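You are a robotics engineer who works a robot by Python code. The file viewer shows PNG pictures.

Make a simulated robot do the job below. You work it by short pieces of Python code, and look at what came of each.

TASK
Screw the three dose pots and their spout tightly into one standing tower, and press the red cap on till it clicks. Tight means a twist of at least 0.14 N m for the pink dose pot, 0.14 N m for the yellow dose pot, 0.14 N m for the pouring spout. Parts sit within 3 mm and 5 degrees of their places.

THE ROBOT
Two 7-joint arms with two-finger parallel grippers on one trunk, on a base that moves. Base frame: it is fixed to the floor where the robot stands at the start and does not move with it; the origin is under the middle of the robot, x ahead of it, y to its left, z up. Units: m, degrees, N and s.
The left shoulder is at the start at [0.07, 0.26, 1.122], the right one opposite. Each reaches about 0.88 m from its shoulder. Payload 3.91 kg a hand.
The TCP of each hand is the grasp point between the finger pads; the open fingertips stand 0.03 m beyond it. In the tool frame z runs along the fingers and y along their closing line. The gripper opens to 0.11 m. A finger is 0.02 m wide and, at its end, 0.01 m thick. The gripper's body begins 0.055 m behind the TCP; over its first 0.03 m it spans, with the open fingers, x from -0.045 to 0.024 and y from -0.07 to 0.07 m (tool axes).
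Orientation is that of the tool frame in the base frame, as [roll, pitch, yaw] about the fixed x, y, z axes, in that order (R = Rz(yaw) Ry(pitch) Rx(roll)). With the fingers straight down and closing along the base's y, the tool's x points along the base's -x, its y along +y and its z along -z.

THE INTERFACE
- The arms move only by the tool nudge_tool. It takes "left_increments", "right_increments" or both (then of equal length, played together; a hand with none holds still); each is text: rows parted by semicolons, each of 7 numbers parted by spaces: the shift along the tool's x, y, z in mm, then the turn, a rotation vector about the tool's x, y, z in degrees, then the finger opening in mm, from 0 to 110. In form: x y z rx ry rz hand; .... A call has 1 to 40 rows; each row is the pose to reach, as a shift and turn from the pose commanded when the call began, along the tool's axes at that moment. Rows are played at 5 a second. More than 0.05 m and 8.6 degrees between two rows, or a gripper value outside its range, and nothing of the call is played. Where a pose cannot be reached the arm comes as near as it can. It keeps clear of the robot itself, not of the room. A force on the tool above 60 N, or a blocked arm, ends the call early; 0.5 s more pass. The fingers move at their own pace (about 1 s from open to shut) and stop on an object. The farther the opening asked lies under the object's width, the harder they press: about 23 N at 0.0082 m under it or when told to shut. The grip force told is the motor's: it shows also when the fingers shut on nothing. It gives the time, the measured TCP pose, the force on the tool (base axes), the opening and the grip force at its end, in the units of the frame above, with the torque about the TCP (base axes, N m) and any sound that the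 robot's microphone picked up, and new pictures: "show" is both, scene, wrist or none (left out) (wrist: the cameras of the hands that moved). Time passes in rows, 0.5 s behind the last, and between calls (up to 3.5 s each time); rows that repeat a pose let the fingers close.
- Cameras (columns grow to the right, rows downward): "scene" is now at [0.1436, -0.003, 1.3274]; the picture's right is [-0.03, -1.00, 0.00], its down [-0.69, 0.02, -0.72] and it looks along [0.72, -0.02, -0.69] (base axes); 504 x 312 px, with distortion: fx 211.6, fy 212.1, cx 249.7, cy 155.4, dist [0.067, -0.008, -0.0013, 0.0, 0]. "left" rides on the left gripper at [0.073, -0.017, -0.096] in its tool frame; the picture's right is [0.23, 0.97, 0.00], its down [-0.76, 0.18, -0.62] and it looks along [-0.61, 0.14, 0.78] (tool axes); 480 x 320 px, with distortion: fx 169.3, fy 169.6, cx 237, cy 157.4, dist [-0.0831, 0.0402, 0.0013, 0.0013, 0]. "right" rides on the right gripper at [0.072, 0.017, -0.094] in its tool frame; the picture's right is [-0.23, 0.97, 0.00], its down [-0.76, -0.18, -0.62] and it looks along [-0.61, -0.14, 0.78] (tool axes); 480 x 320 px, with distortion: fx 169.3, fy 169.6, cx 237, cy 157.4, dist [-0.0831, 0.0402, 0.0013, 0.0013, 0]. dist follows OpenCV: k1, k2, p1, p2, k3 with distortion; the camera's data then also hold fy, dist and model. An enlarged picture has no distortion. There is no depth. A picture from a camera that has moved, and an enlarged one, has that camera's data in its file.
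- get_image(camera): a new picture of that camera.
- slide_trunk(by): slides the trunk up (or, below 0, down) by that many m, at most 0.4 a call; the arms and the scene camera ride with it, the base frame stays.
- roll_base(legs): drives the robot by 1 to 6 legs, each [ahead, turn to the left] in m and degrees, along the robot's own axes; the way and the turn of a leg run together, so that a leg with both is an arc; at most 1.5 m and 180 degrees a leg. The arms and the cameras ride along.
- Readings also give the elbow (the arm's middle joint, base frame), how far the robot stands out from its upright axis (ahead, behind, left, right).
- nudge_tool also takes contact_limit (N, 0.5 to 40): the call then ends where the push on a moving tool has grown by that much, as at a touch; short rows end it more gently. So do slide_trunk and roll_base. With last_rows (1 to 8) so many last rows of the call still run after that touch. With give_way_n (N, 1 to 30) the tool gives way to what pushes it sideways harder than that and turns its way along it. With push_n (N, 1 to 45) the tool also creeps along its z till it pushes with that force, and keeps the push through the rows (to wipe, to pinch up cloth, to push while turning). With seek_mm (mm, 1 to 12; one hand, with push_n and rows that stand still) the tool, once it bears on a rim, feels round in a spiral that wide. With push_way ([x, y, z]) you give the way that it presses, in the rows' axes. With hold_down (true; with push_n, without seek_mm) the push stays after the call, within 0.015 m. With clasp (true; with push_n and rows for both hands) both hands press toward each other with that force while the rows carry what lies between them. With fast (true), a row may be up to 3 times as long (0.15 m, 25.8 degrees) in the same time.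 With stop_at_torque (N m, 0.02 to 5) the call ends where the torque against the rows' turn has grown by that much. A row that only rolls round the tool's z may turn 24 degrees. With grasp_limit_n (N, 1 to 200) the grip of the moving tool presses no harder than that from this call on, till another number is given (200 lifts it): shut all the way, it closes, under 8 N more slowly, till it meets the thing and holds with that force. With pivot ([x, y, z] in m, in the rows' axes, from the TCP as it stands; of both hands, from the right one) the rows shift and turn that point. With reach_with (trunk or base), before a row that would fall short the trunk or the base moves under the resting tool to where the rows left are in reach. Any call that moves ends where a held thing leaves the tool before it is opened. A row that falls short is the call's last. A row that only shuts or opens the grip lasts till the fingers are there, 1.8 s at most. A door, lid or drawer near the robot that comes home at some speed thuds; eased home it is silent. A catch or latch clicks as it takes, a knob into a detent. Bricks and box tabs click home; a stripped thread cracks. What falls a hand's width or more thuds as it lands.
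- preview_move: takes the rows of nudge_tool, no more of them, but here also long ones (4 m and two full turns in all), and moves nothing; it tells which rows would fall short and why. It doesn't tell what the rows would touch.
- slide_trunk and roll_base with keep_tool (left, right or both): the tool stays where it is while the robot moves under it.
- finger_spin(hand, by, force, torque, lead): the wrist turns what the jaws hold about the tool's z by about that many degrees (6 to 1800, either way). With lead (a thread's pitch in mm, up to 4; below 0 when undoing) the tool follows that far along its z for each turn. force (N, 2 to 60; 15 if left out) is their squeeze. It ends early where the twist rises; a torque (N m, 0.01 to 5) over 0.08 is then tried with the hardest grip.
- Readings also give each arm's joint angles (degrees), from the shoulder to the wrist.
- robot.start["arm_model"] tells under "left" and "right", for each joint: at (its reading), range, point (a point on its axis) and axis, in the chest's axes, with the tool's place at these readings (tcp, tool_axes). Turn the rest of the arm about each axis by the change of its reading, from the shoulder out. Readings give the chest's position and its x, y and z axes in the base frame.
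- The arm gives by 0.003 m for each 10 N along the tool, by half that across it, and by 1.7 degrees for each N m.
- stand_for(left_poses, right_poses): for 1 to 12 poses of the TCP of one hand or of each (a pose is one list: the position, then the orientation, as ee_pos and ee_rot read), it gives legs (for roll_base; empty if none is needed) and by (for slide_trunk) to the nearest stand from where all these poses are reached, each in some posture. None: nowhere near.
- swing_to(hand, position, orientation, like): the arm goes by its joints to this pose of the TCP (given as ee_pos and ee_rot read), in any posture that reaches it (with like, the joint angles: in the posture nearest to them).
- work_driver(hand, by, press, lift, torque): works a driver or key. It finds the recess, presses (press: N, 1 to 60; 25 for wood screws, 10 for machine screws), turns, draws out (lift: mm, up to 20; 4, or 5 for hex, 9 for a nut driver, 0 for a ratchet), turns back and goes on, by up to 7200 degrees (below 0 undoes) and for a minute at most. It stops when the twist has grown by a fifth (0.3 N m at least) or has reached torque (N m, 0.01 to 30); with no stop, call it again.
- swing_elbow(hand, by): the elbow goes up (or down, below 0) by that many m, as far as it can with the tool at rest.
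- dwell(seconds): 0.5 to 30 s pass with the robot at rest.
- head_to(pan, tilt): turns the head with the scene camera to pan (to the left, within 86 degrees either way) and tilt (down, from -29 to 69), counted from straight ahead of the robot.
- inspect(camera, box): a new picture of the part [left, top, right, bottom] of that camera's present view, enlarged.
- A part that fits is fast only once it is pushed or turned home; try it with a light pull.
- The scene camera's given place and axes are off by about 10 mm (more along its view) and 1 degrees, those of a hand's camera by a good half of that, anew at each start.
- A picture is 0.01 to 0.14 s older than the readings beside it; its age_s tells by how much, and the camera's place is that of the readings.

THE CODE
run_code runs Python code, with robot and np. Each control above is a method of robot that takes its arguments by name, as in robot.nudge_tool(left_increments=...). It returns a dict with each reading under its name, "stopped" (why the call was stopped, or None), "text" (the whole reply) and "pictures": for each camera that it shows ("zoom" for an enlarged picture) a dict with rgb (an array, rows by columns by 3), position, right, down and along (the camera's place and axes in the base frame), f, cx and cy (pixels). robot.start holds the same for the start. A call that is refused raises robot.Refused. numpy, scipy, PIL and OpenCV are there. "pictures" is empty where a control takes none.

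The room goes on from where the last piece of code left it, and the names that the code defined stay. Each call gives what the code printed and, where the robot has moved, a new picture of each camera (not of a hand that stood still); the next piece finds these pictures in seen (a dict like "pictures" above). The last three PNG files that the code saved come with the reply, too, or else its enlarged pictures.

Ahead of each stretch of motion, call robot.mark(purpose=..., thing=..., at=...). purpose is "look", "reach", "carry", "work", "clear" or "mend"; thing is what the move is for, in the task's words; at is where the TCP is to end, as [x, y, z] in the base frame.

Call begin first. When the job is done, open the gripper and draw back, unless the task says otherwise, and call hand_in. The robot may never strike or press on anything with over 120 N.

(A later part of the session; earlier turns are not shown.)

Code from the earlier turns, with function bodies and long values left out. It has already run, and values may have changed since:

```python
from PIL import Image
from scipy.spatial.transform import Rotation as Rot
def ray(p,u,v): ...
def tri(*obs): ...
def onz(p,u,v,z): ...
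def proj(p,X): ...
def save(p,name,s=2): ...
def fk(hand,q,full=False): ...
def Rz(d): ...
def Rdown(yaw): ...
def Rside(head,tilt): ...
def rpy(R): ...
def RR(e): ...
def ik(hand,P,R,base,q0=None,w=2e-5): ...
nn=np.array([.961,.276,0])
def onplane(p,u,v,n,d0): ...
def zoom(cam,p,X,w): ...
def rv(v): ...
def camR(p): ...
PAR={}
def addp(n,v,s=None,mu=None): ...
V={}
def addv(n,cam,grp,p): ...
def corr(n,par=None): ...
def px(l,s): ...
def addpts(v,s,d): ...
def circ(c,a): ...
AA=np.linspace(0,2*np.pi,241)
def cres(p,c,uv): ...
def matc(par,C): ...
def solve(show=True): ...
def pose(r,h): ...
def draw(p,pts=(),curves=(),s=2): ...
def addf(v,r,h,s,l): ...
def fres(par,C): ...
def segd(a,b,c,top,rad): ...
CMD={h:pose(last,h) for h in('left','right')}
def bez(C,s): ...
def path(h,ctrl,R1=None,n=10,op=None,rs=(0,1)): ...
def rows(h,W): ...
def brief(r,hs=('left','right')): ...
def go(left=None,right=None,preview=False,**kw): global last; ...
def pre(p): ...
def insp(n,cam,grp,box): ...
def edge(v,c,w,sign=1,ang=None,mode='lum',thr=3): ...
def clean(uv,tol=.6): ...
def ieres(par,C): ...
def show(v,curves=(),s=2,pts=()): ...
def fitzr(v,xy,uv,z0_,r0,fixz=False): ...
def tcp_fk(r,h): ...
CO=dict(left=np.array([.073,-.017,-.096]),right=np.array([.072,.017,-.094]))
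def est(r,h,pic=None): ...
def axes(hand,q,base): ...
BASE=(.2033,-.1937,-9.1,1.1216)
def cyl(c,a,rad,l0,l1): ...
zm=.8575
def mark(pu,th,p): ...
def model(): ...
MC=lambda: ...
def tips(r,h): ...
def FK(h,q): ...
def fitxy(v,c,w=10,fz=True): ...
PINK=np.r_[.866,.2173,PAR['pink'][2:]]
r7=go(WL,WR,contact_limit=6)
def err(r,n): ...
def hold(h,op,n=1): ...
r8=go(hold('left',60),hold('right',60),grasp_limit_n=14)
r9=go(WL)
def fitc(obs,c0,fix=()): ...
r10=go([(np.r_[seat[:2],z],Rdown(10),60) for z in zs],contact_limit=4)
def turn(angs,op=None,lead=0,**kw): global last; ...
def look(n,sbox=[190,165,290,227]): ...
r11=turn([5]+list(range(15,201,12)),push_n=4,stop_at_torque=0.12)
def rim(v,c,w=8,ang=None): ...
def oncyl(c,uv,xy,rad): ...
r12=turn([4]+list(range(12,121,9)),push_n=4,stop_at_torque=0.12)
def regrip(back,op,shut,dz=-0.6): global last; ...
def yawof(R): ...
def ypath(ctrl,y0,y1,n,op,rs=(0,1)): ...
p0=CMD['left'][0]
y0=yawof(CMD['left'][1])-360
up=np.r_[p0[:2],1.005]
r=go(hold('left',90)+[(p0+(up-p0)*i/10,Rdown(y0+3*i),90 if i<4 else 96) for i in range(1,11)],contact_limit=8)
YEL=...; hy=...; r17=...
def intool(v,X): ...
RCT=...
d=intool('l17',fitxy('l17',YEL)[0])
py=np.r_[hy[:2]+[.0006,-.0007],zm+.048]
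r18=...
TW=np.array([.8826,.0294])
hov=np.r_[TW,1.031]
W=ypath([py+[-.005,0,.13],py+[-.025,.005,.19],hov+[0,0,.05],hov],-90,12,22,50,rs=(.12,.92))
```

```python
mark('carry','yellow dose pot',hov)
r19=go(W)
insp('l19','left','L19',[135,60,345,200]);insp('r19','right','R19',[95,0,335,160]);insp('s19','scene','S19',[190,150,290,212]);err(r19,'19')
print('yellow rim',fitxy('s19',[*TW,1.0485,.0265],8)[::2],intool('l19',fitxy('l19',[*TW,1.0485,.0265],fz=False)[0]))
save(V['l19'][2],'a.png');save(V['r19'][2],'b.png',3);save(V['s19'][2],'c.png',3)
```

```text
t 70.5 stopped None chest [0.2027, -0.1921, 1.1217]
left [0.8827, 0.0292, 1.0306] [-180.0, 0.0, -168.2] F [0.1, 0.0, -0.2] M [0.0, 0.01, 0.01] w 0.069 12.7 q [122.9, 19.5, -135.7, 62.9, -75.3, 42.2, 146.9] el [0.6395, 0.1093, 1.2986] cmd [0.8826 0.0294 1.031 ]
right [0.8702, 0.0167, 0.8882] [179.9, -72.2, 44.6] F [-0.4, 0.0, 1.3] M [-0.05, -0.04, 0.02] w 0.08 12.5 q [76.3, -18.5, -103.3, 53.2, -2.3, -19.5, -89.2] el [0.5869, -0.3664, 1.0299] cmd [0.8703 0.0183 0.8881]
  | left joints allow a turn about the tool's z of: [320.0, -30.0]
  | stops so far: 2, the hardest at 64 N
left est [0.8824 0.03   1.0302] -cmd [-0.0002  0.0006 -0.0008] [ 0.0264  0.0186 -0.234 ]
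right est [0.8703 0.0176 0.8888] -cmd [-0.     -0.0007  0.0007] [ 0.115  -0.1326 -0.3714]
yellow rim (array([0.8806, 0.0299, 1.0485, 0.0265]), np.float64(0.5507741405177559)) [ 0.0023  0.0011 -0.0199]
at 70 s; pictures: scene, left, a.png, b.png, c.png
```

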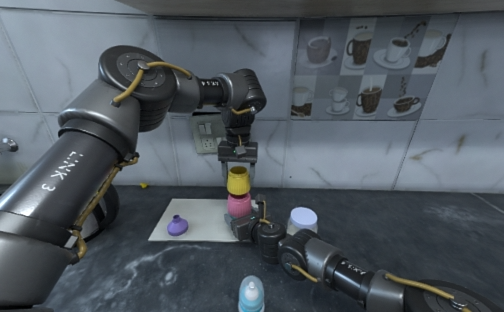

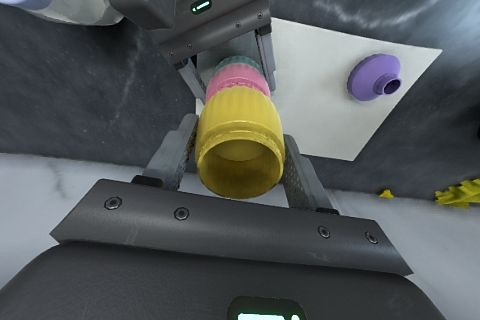

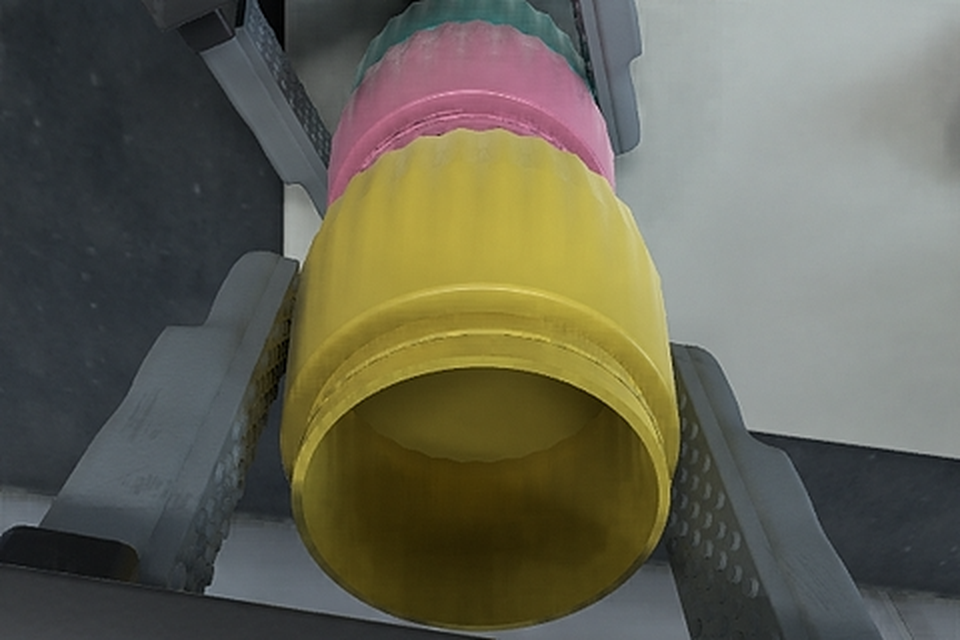

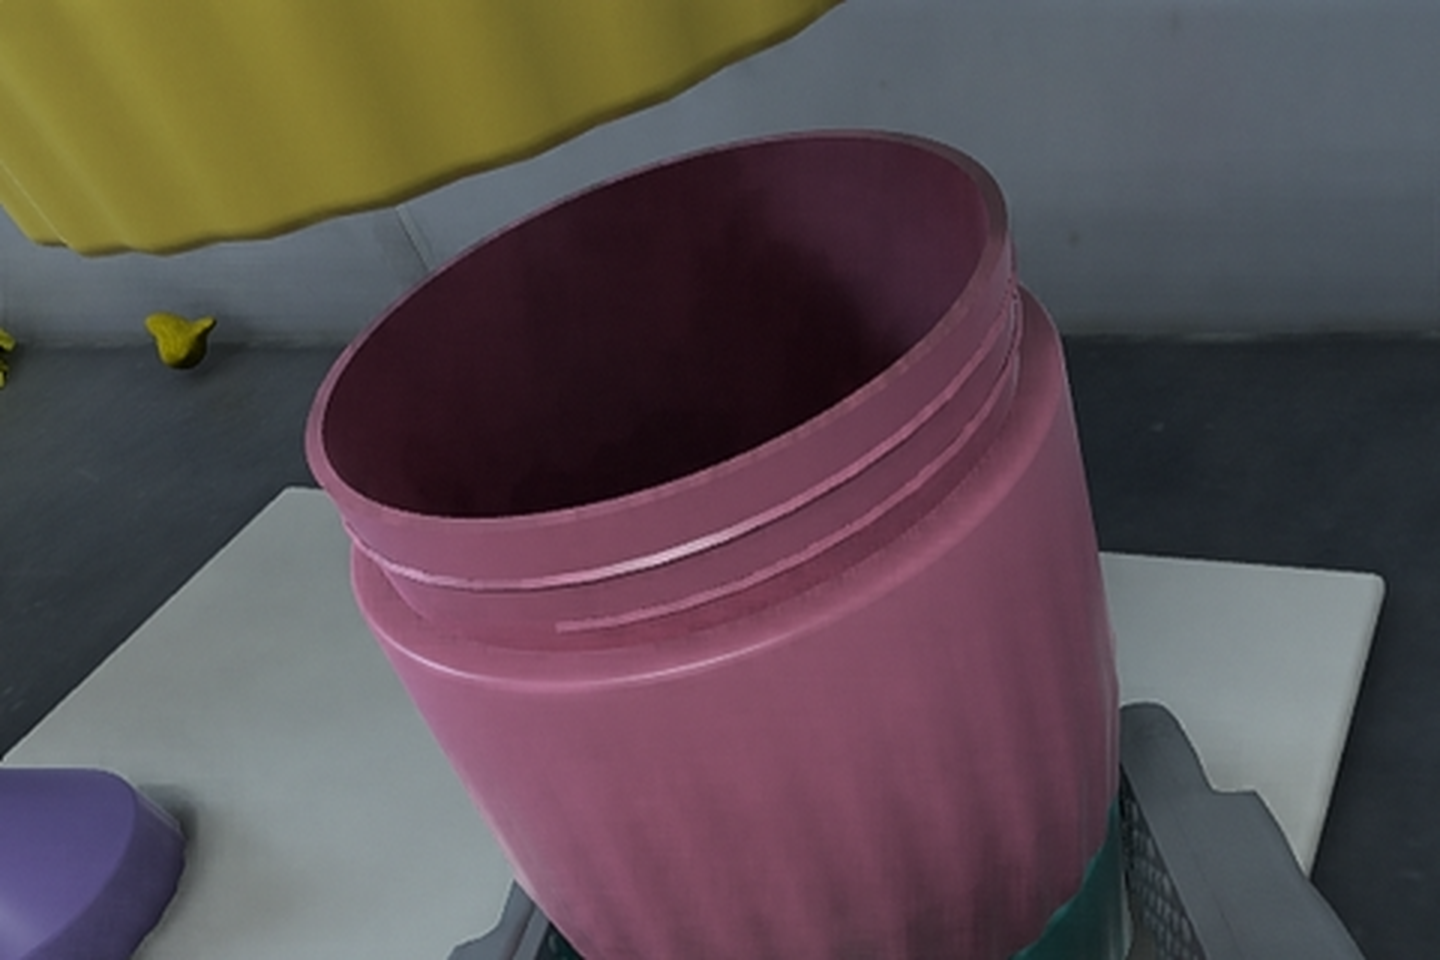

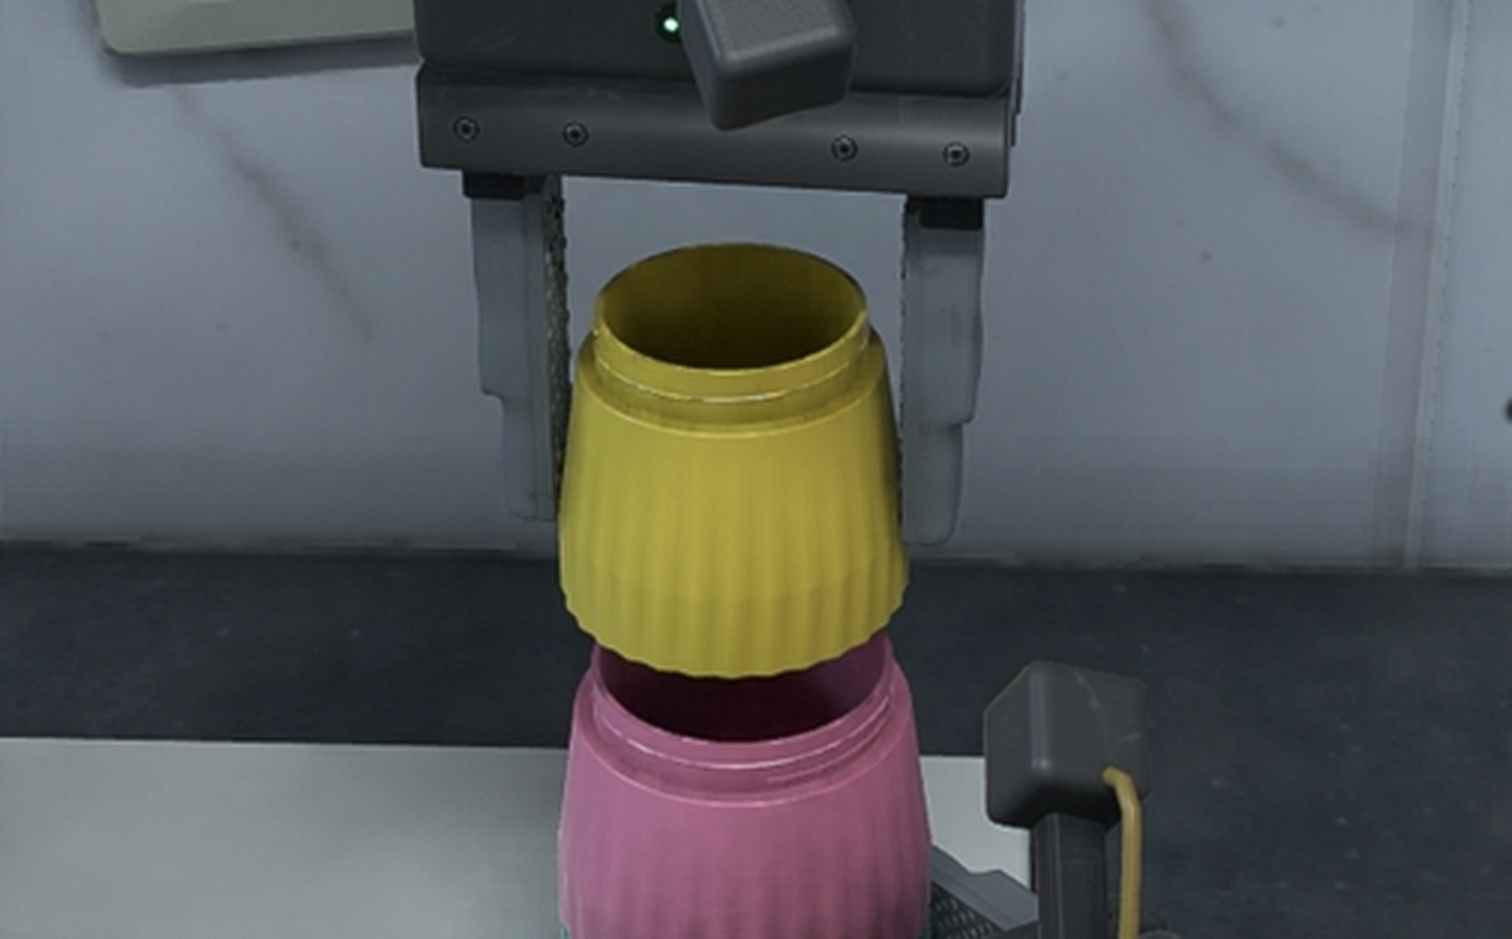

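```python
yb=dict(r19=px([(40,246),(160,256),(280,236),(400,207),(530,160),(665,103),(790,37)],3),
 l19=px([(322,225),(345,185),(380,157),(420,138),(460,128),(500,128),(540,138),(578,156),(608,180),(632,215)],2),
 s19=px([(566,605),(600,645),(660,670),(730,679),(810,669),(870,640),(906,595)],3))
c,e=fitc(yb,[.882,.03,.983,.0357]);print('yellow bottom',c,e)
for v in yb: print(v,fitc({v:yb[v]},c,(2,3)))
ts=dict(r19=px([(370,620),(430,665),(560,689),(660,678),(760,648),(880,582),(990,487)],3),l19=px([(335,175),(370,128),(420,100),(475,90),(530,99),(580,128),(608,165)],2),s19=px([(575,720),(620,775),(690,800),(760,804),(830,788),(890,750)],3))
c2,e=fitc(ts,[.882,.03,.953,.035]);print('pink shoulder',c2,e)
for v in ts: print(v,fitc({v:ts[v]},c2,(2,3)))
print(rim('r19',[.8832,.0295,.9635,.031],6))
```

```text
yellow bottom [0.8823 0.0305 0.9837 0.0357] 0.71
r19 (array([0.8823, 0.0306, 0.9837, 0.0357]), np.float64(0.48))
l19 (array([0.8824, 0.0305, 0.9837, 0.0357]), np.float64(0.33))
s19 (array([0.8811, 0.0299, 0.9837, 0.0357]), np.float64(0.13))
pink shoulder [0.8829 0.0299 0.9523 0.0351] 1.43
r19 (array([0.8831, 0.03  , 0.9523, 0.0351]), np.float64(1.33))
l19 (array([0.8827, 0.0297, 0.9523, 0.0351]), np.float64(1.16))
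s19 (array([0.8817, 0.0291, 0.9523, 0.0351]), np.float64(0.24))
(array([0.8832, 0.0294, 0.9636, 0.031 ]), 55, np.float64(0.18))
at 70 s; pictures: none, as the robot has not moved
```

```python
seat=np.r_[hov[:2]+[.0006,-.0007],1.0]
zs=[1.026,1.021,1.016,1.0125,1.010,1.008,1.0065,1.005,1.0035,1.002,1.001,1.0]
mark('carry','yellow dose pot',seat)
r20=go([(np.r_[seat[:2],z],Rdown(12),50) for z in zs],contact_limit=4)
z=est(r20,'left')[0][2];print('seated TCP z',z,'bottom',z-1.0302+.9837)
if z<1.008:
    mark('work','yellow dose pot',seat)
    r21=turn([5,15]+list(range(30,301,15))+[310],push_n=4,stop_at_torque=0.12)
look('21',[190,150,290,212])
```

```text
t 73.0 stopped stopped in row 10 (left hand): the force on the tool changed by as much as was asked; the commanded pose now lies on the row's line, as far along as the tool got chest [0.2027, -0.192, 1.1217]
left [0.8836, 0.0299, 1.0051] [180.0, 0.0, -168.3] F [0.6, 0.1, 0.0] M [0.01, -0.02, 0.02] w 0.0688 13.2 q [120.4, 21.0, -133.6, 64.8, -73.8, 38.7, 149.0] el [0.649, 0.1202, 1.2871] cmd [0.8836 0.0299 1.0051]
right [0.8701, 0.0168, 0.8882] [179.8, -72.1, 44.9] F [-1.2, 0.1, 0.8] M [0.02, 0.0, 0.03] w 0.08 12.1 q [76.3, -18.5, -103.3, 53.2, -2.3, -19.6, -89.2] el [0.5869, -0.3664, 1.0299] cmd [0.8703 0.0183 0.8881]
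  | left joints allow a turn about the tool's z of: [330.0, -30.0]
  | stops so far: 2, the hardest at 64 N
  | stopped in row 10 (left hand): the force on the tool changed by as much as was asked; the commanded pose now lies on the row's line, as far along as the tool got
seated TCP z 1.004638766455055 bottom 0.9581387664550549
t 77.9 stopped None chest [0.2026, -0.1921, 1.1217]
left [0.8835, 0.0297, 1.0009] [-180.0, -0.2, -118.2] F [1.1, 0.2, 1.4] M [-0.01, -0.07, 0.04] w 0.0688 13.6 q [125.3, 18.1, -147.8, 70.6, -57.1, 45.8, -150.6] el [0.6384, 0.1064, 1.3096] cmd [0.8829 0.0302 1.0012]
right [0.8699, 0.0168, 0.8881] [180.0, -72.0, 44.8] F [-1.7, -0.7, 0.3] M [0.02, -0.05, 0.0] w 0.08 12.3 q [76.3, -18.5, -103.3, 53.2, -2.4, -19.6, -89.2] el [0.5869, -0.3664, 1.0299] cmd [0.8703 0.0183 0.8881]
  | left joints allow a turn about the tool's z of: [20.0, -330.0]
  | stops so far: 2, the hardest at 64 N
at 78 s; pictures: scene, left, a.png, c.png
```

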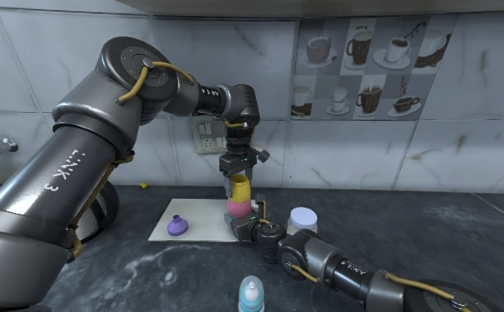

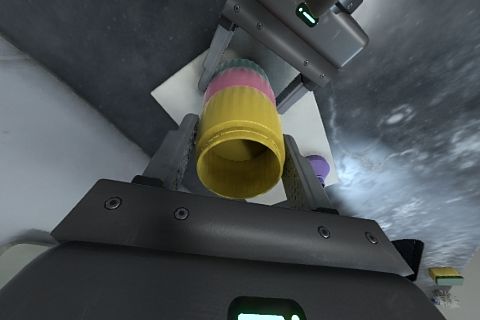

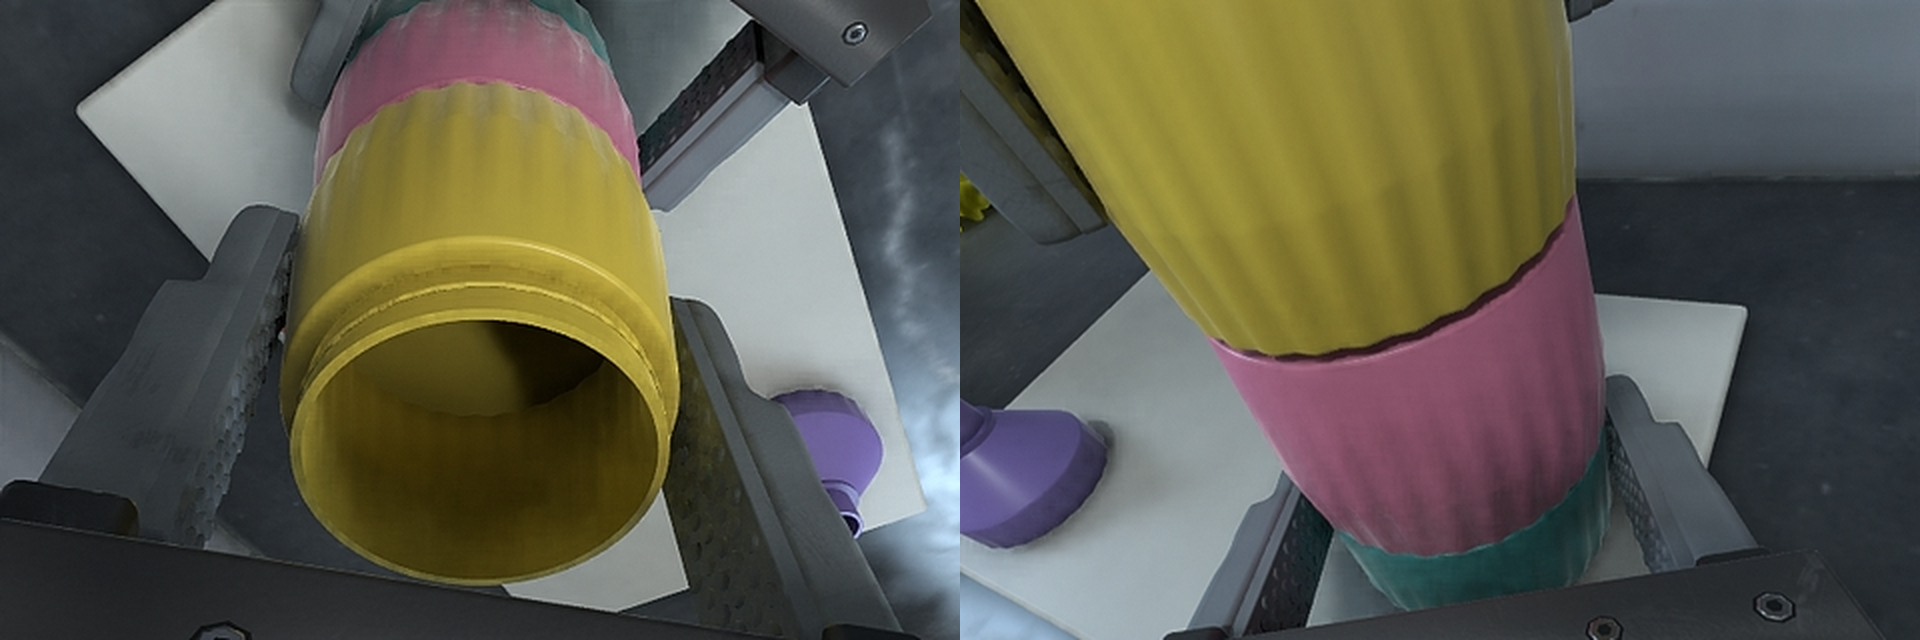

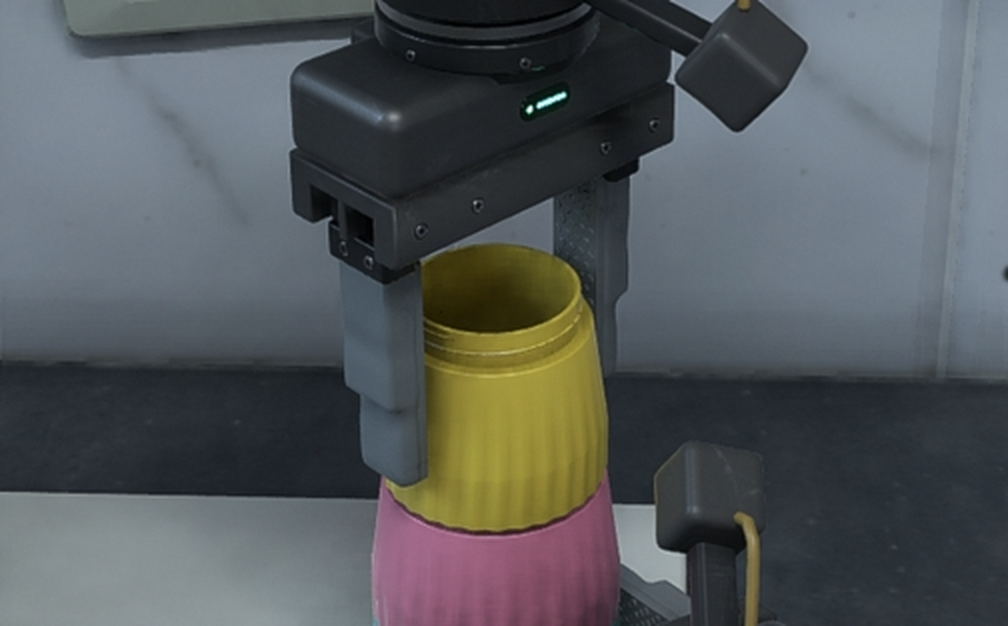

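```python
r=regrip(198,86,50,-1.0)
if not r['stopped']:
    r22=turn([4]+list(range(12,101,8))+list(range(103,180,3)),push_n=3,stop_at_torque=0.19)
look('22',[190,150,290,212])
```

```text
t 82.0 stopped None chest [0.2037, -0.194, 1.1224]
left [0.8834, 0.0297, 1.0005] [-180.0, -0.1, 79.9] F [0.9, -0.2, -0.3] M [0.0, -0.07, 0.07] w 0.0693 12.6 q [119.0, 21.8, -130.6, 64.1, -76.2, 36.4, 36.0] el [0.6509, 0.1201, 1.2792] cmd [0.8834 0.0293 1.0006]
right [0.8701, 0.0168, 0.8883] [179.7, -72.3, 45.0] F [-1.5, 0.2, 1.6] M [-0.02, -0.06, 0.01] w 0.08 12.2 q [76.3, -18.5, -103.4, 53.2, -2.1, -19.6, -89.3] el [0.5869, -0.3664, 1.0299] cmd [0.8703 0.0183 0.8881]
  | left joints allow a turn about the tool's z of: [210.0, -140.0]
  | stops so far: 2, the hardest at 64 N
t 88.1 stopped stopped in row 24 (left hand): the torque grew by the amount asked; the commanded pose is now the measured one chest [0.2036, -0.1941, 1.1224]
left [0.8825, 0.0286, 0.999] [-179.8, 0.3, -49.8] F [1.7, 0.4, 0.3] M [0.02, -0.03, -0.16] w 0.0693 12.2 q [125.0, 17.9, -147.7, 70.6, -57.4, 45.3, -82.1] el [0.6381, 0.1061, 1.3089] cmd [0.8831 0.0285 0.9992]
right [0.8698, 0.0168, 0.8882] [-180.0, -72.1, 44.9] F [-1.2, -0.1, 0.0] M [0.01, -0.01, 0.17] w 0.0799 11.4 q [76.3, -18.5, -103.3, 53.3, -2.3, -19.6, -89.2] el [0.5889, -0.3675, 1.0314] cmd [0.8703 0.0183 0.8881]
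  | left joints allow a turn about the tool's z of: [90.0, -270.0]
  | stops so far: 2, the hardest at 64 N
  | stopped in row 24 (left hand): the torque grew by the amount asked; the commanded pose is now the measured one
at 88 s; pictures: scene, left, a.png, c.png
```

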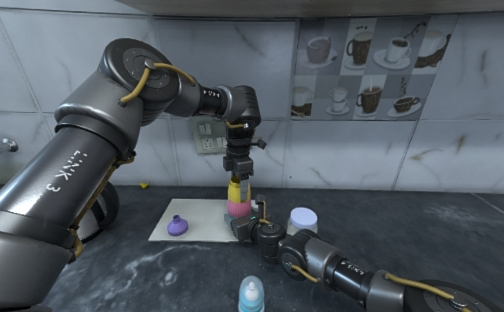

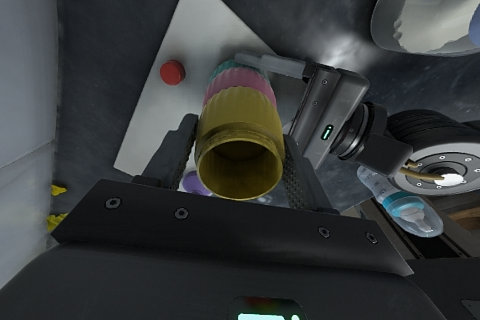

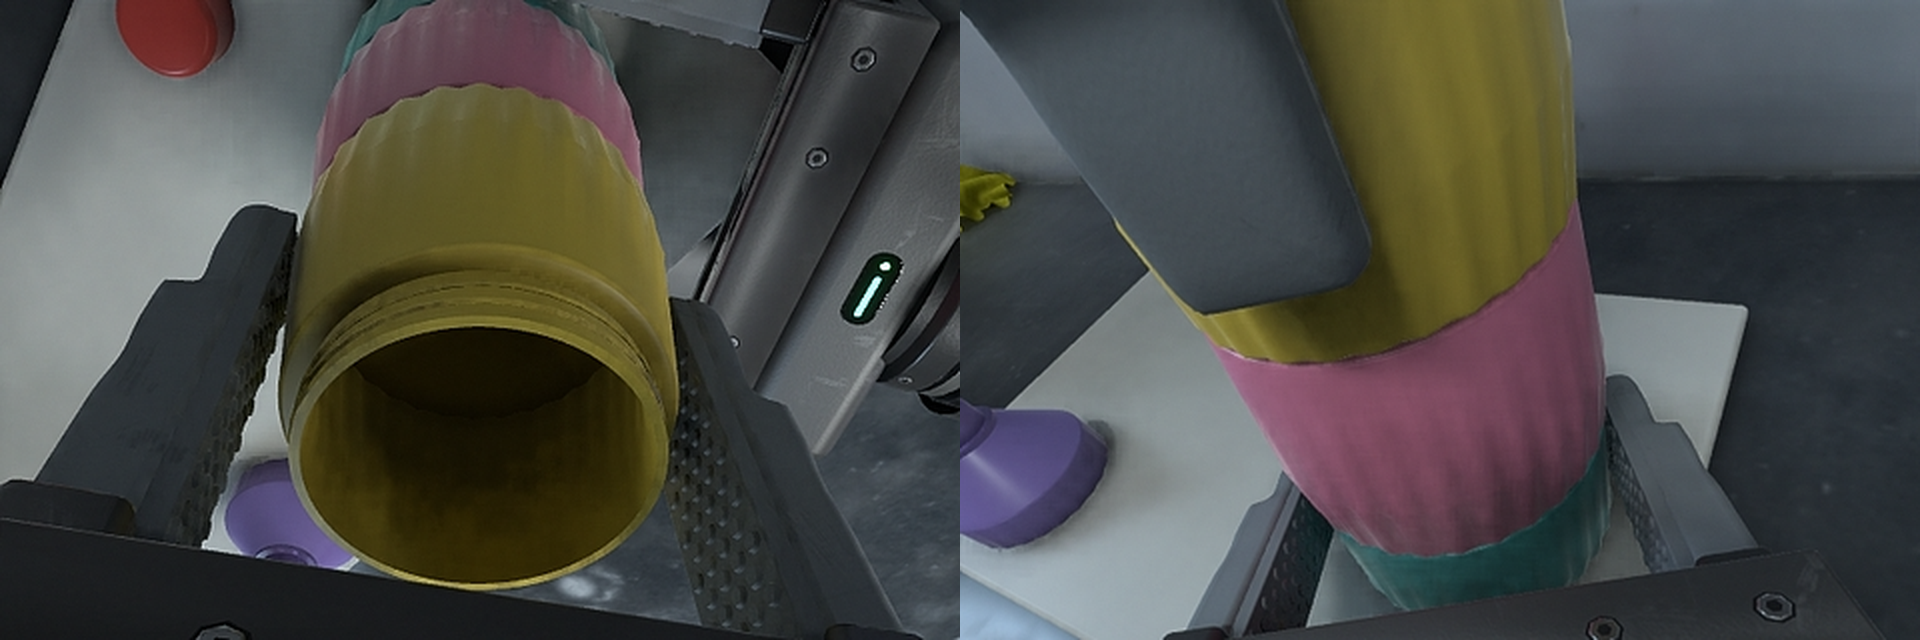

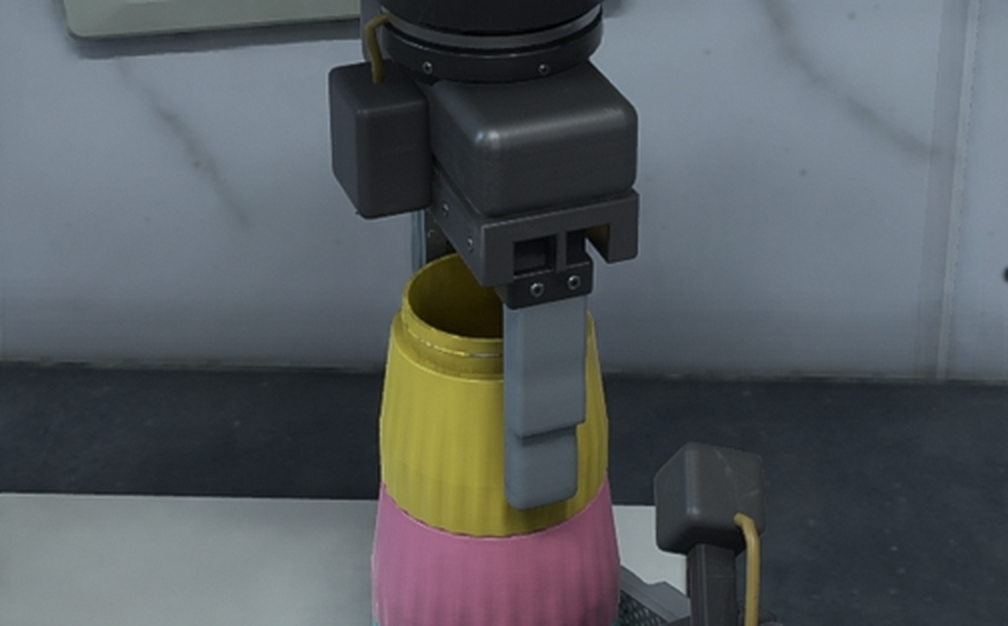

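```python
r23=turn([2,4.5,7,9])
look('23',[190,150,290,212])
```

```text
t 89.9 stopped None chest [0.2024, -0.193, 1.1232]
left [0.8829, 0.0289, 0.999] [-180.0, 0.3, -58.2] F [-1.9, -0.9, 2.0] M [-0.06, 0.08, 0.26] w 0.0693 11.9 q [123.7, 18.7, -144.6, 69.0, -61.4, 44.2, -93.2] el [0.6433, 0.106, 1.3002] cmd [0.883  0.0296 0.9994]
right [0.8698, 0.0171, 0.8883] [-179.9, -72.0, 43.8] F [0.9, 0.8, -0.2] M [0.0, 0.06, -0.22] w 0.0799 13.3 q [76.1, -18.7, -103.2, 53.2, -2.4, -20.6, -89.0] el [0.5904, -0.3659, 1.0316] cmd [0.8703 0.0183 0.8881]
  | left joints allow a turn about the tool's z of: [80.0, -280.0]
  | stops so far: 2, the hardest at 64 N
at 90 s; pictures: scene, left, a.png, c.png
```

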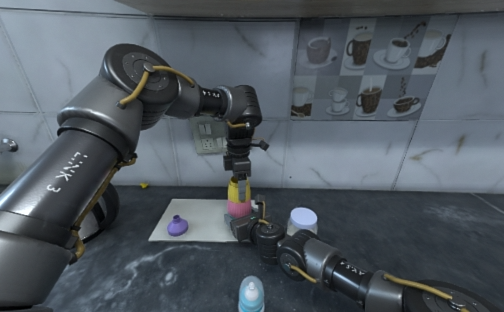

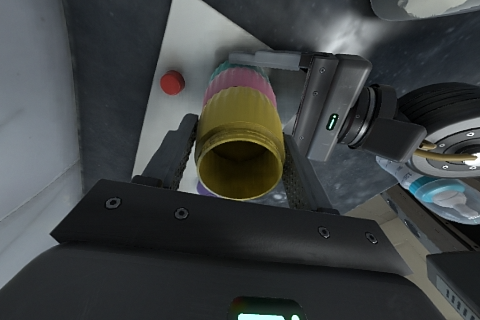

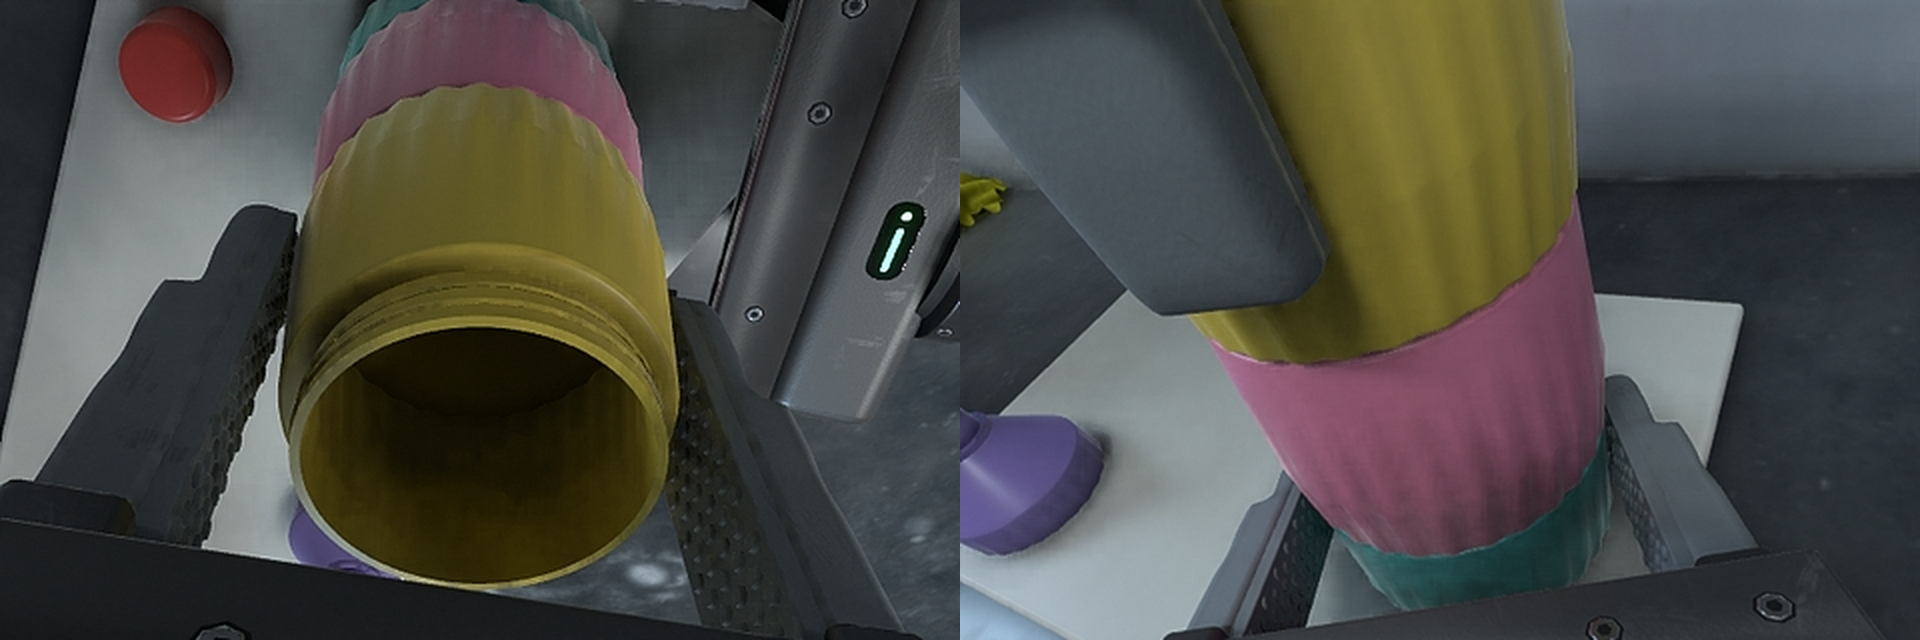

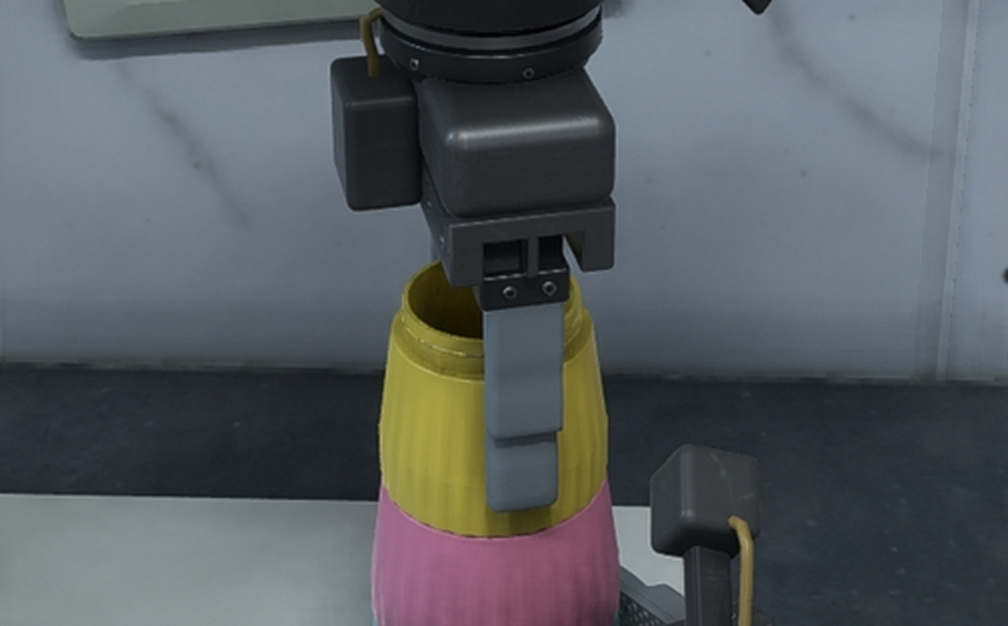

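```python
CMD['left']=(CMD['left'][0]-[0,0,.0006],CMD['left'][1]);p0=CMD['left'][0];y0=yawof(CMD['left'][1])-360;print(p0,y0)
up=np.r_[p0[:2],1.057]
mark('clear','yellow dose pot',up)
r=go(hold('left',92)+[(p0+(up-p0)*i/10,Rdown(y0+3*i),92) for i in range(1,11)],contact_limit=8)
if not r['stopped']:
    SP=PAR['sp'].copy();hs=np.r_[SP[:2],.94]
    mark('reach','pouring spout',hs)
    W=ypath([up+[-.01,.02,.04],hs+[0,0,.17],hs],y0+30,-90,19,92)
    print(np.round([[np.linalg.norm(w[0][:2]-TW),w[0][2]-.03-1.0165] for w in W[:12]],3).T)
    r24=go(W)
    insp('l24','left','L24',[165,60,315,160]);insp('s24','scene','S24',[155,160,280,238]);err(r24,'24')
    c=fitxy('l24',SP,6)[0];print(c,intool('l24',c),fitxy('s24',SP,4)[::2]);print(fitxy('s24',[.8815,.029,1.0165,.0265],6)[::2],rim('s24',[.8815,.029,1.0165,.0265],6))
    Image.fromarray(show('l24',[circ(SP-[0,0,0,.0012],AA[::6]),circ([*SP[:2],.8725,.0308],AA[::4])])).save('a.png');save(V['s24'][2],'b.png')
```

```text
[0.883  0.0296 0.9988] -238.13509366548826
t 93.4 stopped None chest [0.2028, -0.193, 1.1235]
left [0.8829, 0.0294, 1.056] [-180.0, -0.1, -28.5] F [-0.5, -0.2, 0.3] M [0.0, 0.0, -0.02] w 0.0922 0.0 q [124.6, 17.3, -138.0, 59.3, -77.3, 46.1, -76.6] el [0.637, 0.0958, 1.3118] cmd [0.883  0.0296 1.057 ]
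right [0.8698, 0.0171, 0.8882] [179.9, -72.1, 44.3] F [-0.5, -0.2, 1.7] M [-0.01, -0.06, 0.0] w 0.0799 14.1 q [76.1, -18.6, -103.3, 53.2, -2.2, -20.2, -89.2] el [0.5874, -0.3623, 1.0314] cmd [0.8703 0.0183 0.8881]
  | left joints allow a turn about the tool's z of: [100.0, -250.0]
  | stops so far: 2, the hardest at 64 N
[[ 0.003  0.01   0.02   0.034  0.05   0.068  0.087  0.107  0.126  0.145
   0.161  0.173]
 [ 0.015  0.021  0.027  0.031  0.035  0.036  0.035  0.031  0.023  0.013
  -0.001 -0.017]]
t 97.7 stopped None chest [0.2046, -0.1936, 1.1205]
left [0.7869, 0.2018, 0.9382] [-180.0, -0.1, 89.5] F [-0.7, -0.5, 0.1] M [0.01, -0.01, -0.03] w 0.0922 0.1 q [124.5, 52.0, -132.5, 91.4, -75.5, 20.0, 42.8] el [0.5736, 0.3012, 1.2463] cmd [0.7858 0.2007 0.94  ]
right [0.8696, 0.0171, 0.8882] [179.9, -72.1, 44.3] F [-0.1, -0.7, 0.2] M [-0.02, 0.02, 0.01] w 0.0799 13.8 q [76.3, -18.5, -103.2, 53.4, -2.5, -20.3, -89.1] el [0.5874, -0.3623, 1.0314] cmd [0.8703 0.0183 0.8881]
  | left joints allow a turn about the tool's z of: [210.0, -130.0]
  | stops so far: 2, the hardest at 64 N
left est [0.7887 0.201  0.9382] -cmd [ 0.0029  0.0003 -0.0018] [ 0.0919 -0.0007 -0.4178]
right est [0.8712 0.0165 0.8881] -cmd [ 0.0009 -0.0018 -0.    ] [ 0.0063 -0.0845 -0.8203]
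[0.7873 0.1989 0.9051 0.01  ] [-0.0007 -0.0015  0.0327] (array([0.7852, 0.201 , 0.9051, 0.01  ]), np.float64(0.08019096421785311))
(array([0.8824, 0.0299, 1.0165, 0.0265]), np.float64(0.11208809203925961)) (array([0.8821, 0.0298, 1.0167, 0.0265]), 60, np.float64(0.11))
at 98 s; pictures: scene, left, a.png, b.png
```

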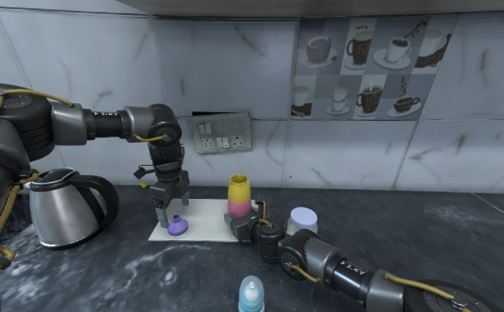

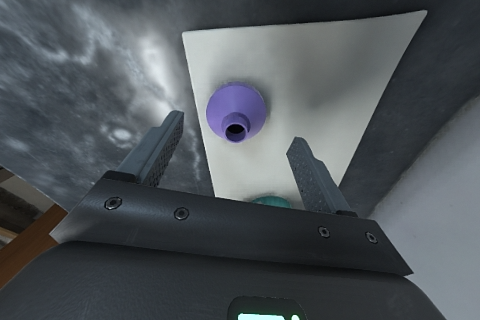

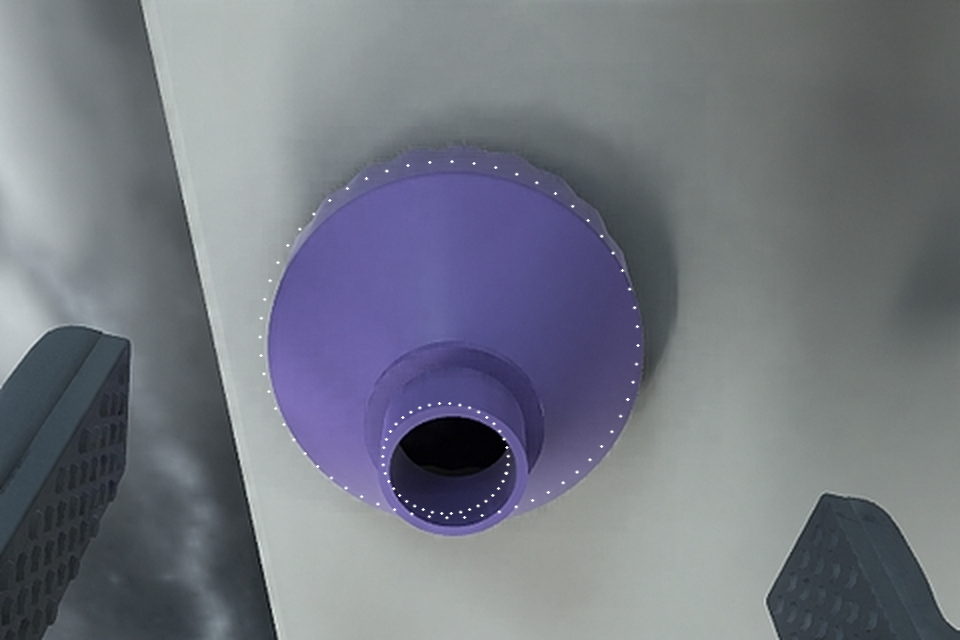

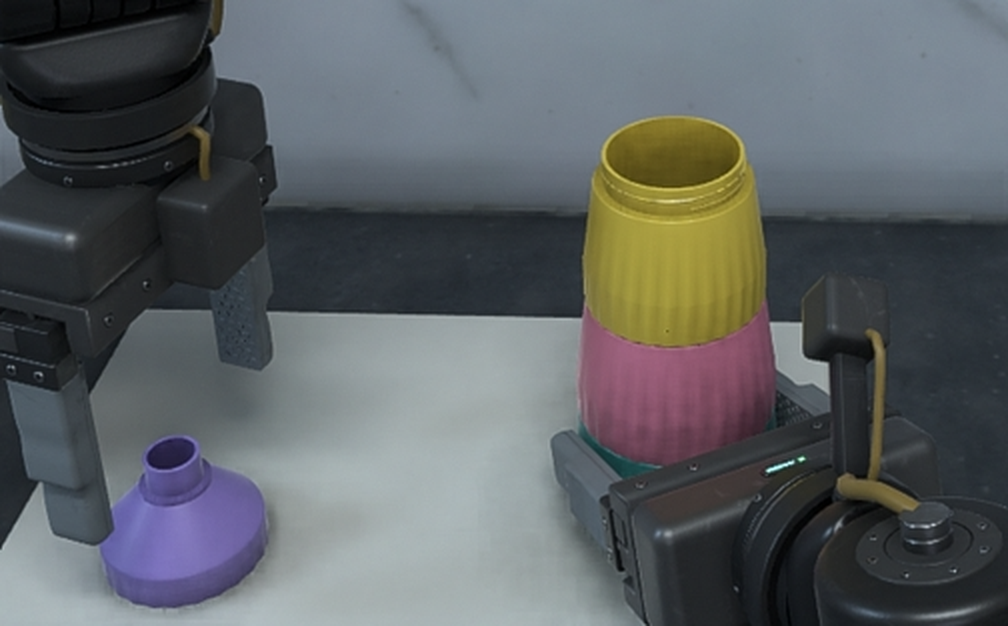

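```python
ps=np.r_[hs[:2]+[-.0018,-.0012],.8925]
mark('reach','pouring spout',ps)
r25=go([(hs+(ps-hs)*i/10,Rdown(-90),80) for i in range(1,11)],contact_limit=5)
if not r25['stopped']:
    r25=go(hold('left',40),grasp_limit_n=14)
insp('l25','left','L25',[165,90,315,190]);insp('r25','right','R25',[20,60,170,160]);err(r25,'25');c=fitxy('l25',SP,10)[0];print(c,intool('l25',c))
Image.fromarray(np.hstack([show('l25',[circ(c-[0,0,0,.0012],AA[::6])]),show('r25')])).save('a.png')
hov=np.r_[.8828,.0293,1.0167+.018+.0335]
W=ypath([ps+[0,0,.17],ps+[.01,-.02,.25],hov+[-.01,.02,.05],hov],-90,12,24,40,rs=(.1,.92))
print(np.round([[np.linalg.norm(w[0][:2]-TW),w[0][2]-.0335-1.0167] for w in W],3).T)
go(W,preview=True)
q,e,pts=ik('left',hov+[0,0,.035],Rdown(12),BASE,r23['left_joint angles']);print(q,e,pts[3:6],pts[4]@nn)
```

```text
t 100.2 stopped None chest [0.2046, -0.1935, 1.1207]
left [0.7867, 0.2014, 0.8915] [-180.0, -0.1, 89.5] F [0.2, 0.2, 0.0] M [0.01, -0.01, 0.01] w 0.0802 0.1 q [119.3, 52.7, -133.5, 92.5, -70.0, 16.4, 44.5] el [0.5815, 0.3025, 1.2199] cmd [0.784  0.1995 0.8925]
right [0.8697, 0.0171, 0.8881] [179.9, -72.1, 44.3] F [0.4, -0.1, 0.2] M [0.01, 0.0, 0.02] w 0.0799 14.5 q [76.3, -18.5, -103.2, 53.4, -2.4, -20.3, -89.1] el [0.5874, -0.3623, 1.0314] cmd [0.8703 0.0183 0.8881]
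  | left joints allow a turn about the tool's z of: [220.0, -130.0]
  | stops so far: 2, the hardest at 64 N
t 101.7 stopped None chest [0.2046, -0.1935, 1.1207]
left [0.7866, 0.201, 0.8914] [-180.0, -0.1, 89.5] F [-0.3, 0.1, -0.6] M [-0.01, -0.01, 0.0] w 0.06 13.5 q [119.3, 52.7, -133.4, 92.5, -70.1, 16.4, 44.5] el [0.5815, 0.3025, 1.2199] cmd [0.784  0.1995 0.8925]
right [0.8697, 0.0172, 0.8881] [180.0, -72.1, 44.2] F [-0.7, 0.1, 0.7] M [0.0, -0.03, 0.02] w 0.0799 14.5 q [76.3, -18.5, -103.2, 53.4, -2.4, -20.3, -89.1] el [0.5874, -0.3623, 1.0314] cmd [0.8703 0.0183 0.8881]
  | left_mean force: [-0.18, -0.03, 0.15]
  | right_mean force: [-0.03, -0.06, 0.75]
  | left joints allow a turn about the tool's z of: [220.0, -130.0]
  | stops so far: 2, the hardest at 64 N
left est [0.7874 0.2002 0.8911] -cmd [ 0.0034  0.0007 -0.0014] [ 0.1039  0.0514 -0.4764]
right est [0.8711 0.0166 0.888 ] -cmd [ 0.0008 -0.0017 -0.0001] [ 0.0606 -0.0939 -0.8302]
[0.787  0.1987 0.9051 0.01  ] [-0.0006 -0.0003 -0.0145]
[[ 0.197  0.197  0.196  0.196  0.196  0.195  0.193  0.19   0.187  0.181
   0.173  0.161  0.147  0.129  0.11   0.09   0.071  0.054  0.039  0.025
   0.015  0.007  0.002  0.   ]
 [-0.152 -0.144 -0.134 -0.122 -0.107 -0.091 -0.074 -0.055 -0.036 -0.016
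   0.003  0.021  0.036  0.048  0.054  0.057  0.056  0.053  0.049  0.042
   0.036  0.029  0.023  0.018]]
every row is in reach
[ 140.6923   22.2111 -146.       87.5799  -49.7427   38.0881 -171.    ] 0.0819782709542162 [[0.5763 0.1385 1.3816]
 [0.76   0.0039 1.3275]
 [0.8164 0.0153 1.2756]] 0.7314513046446186
at 102 s; pictures: scene, left, a.png
```

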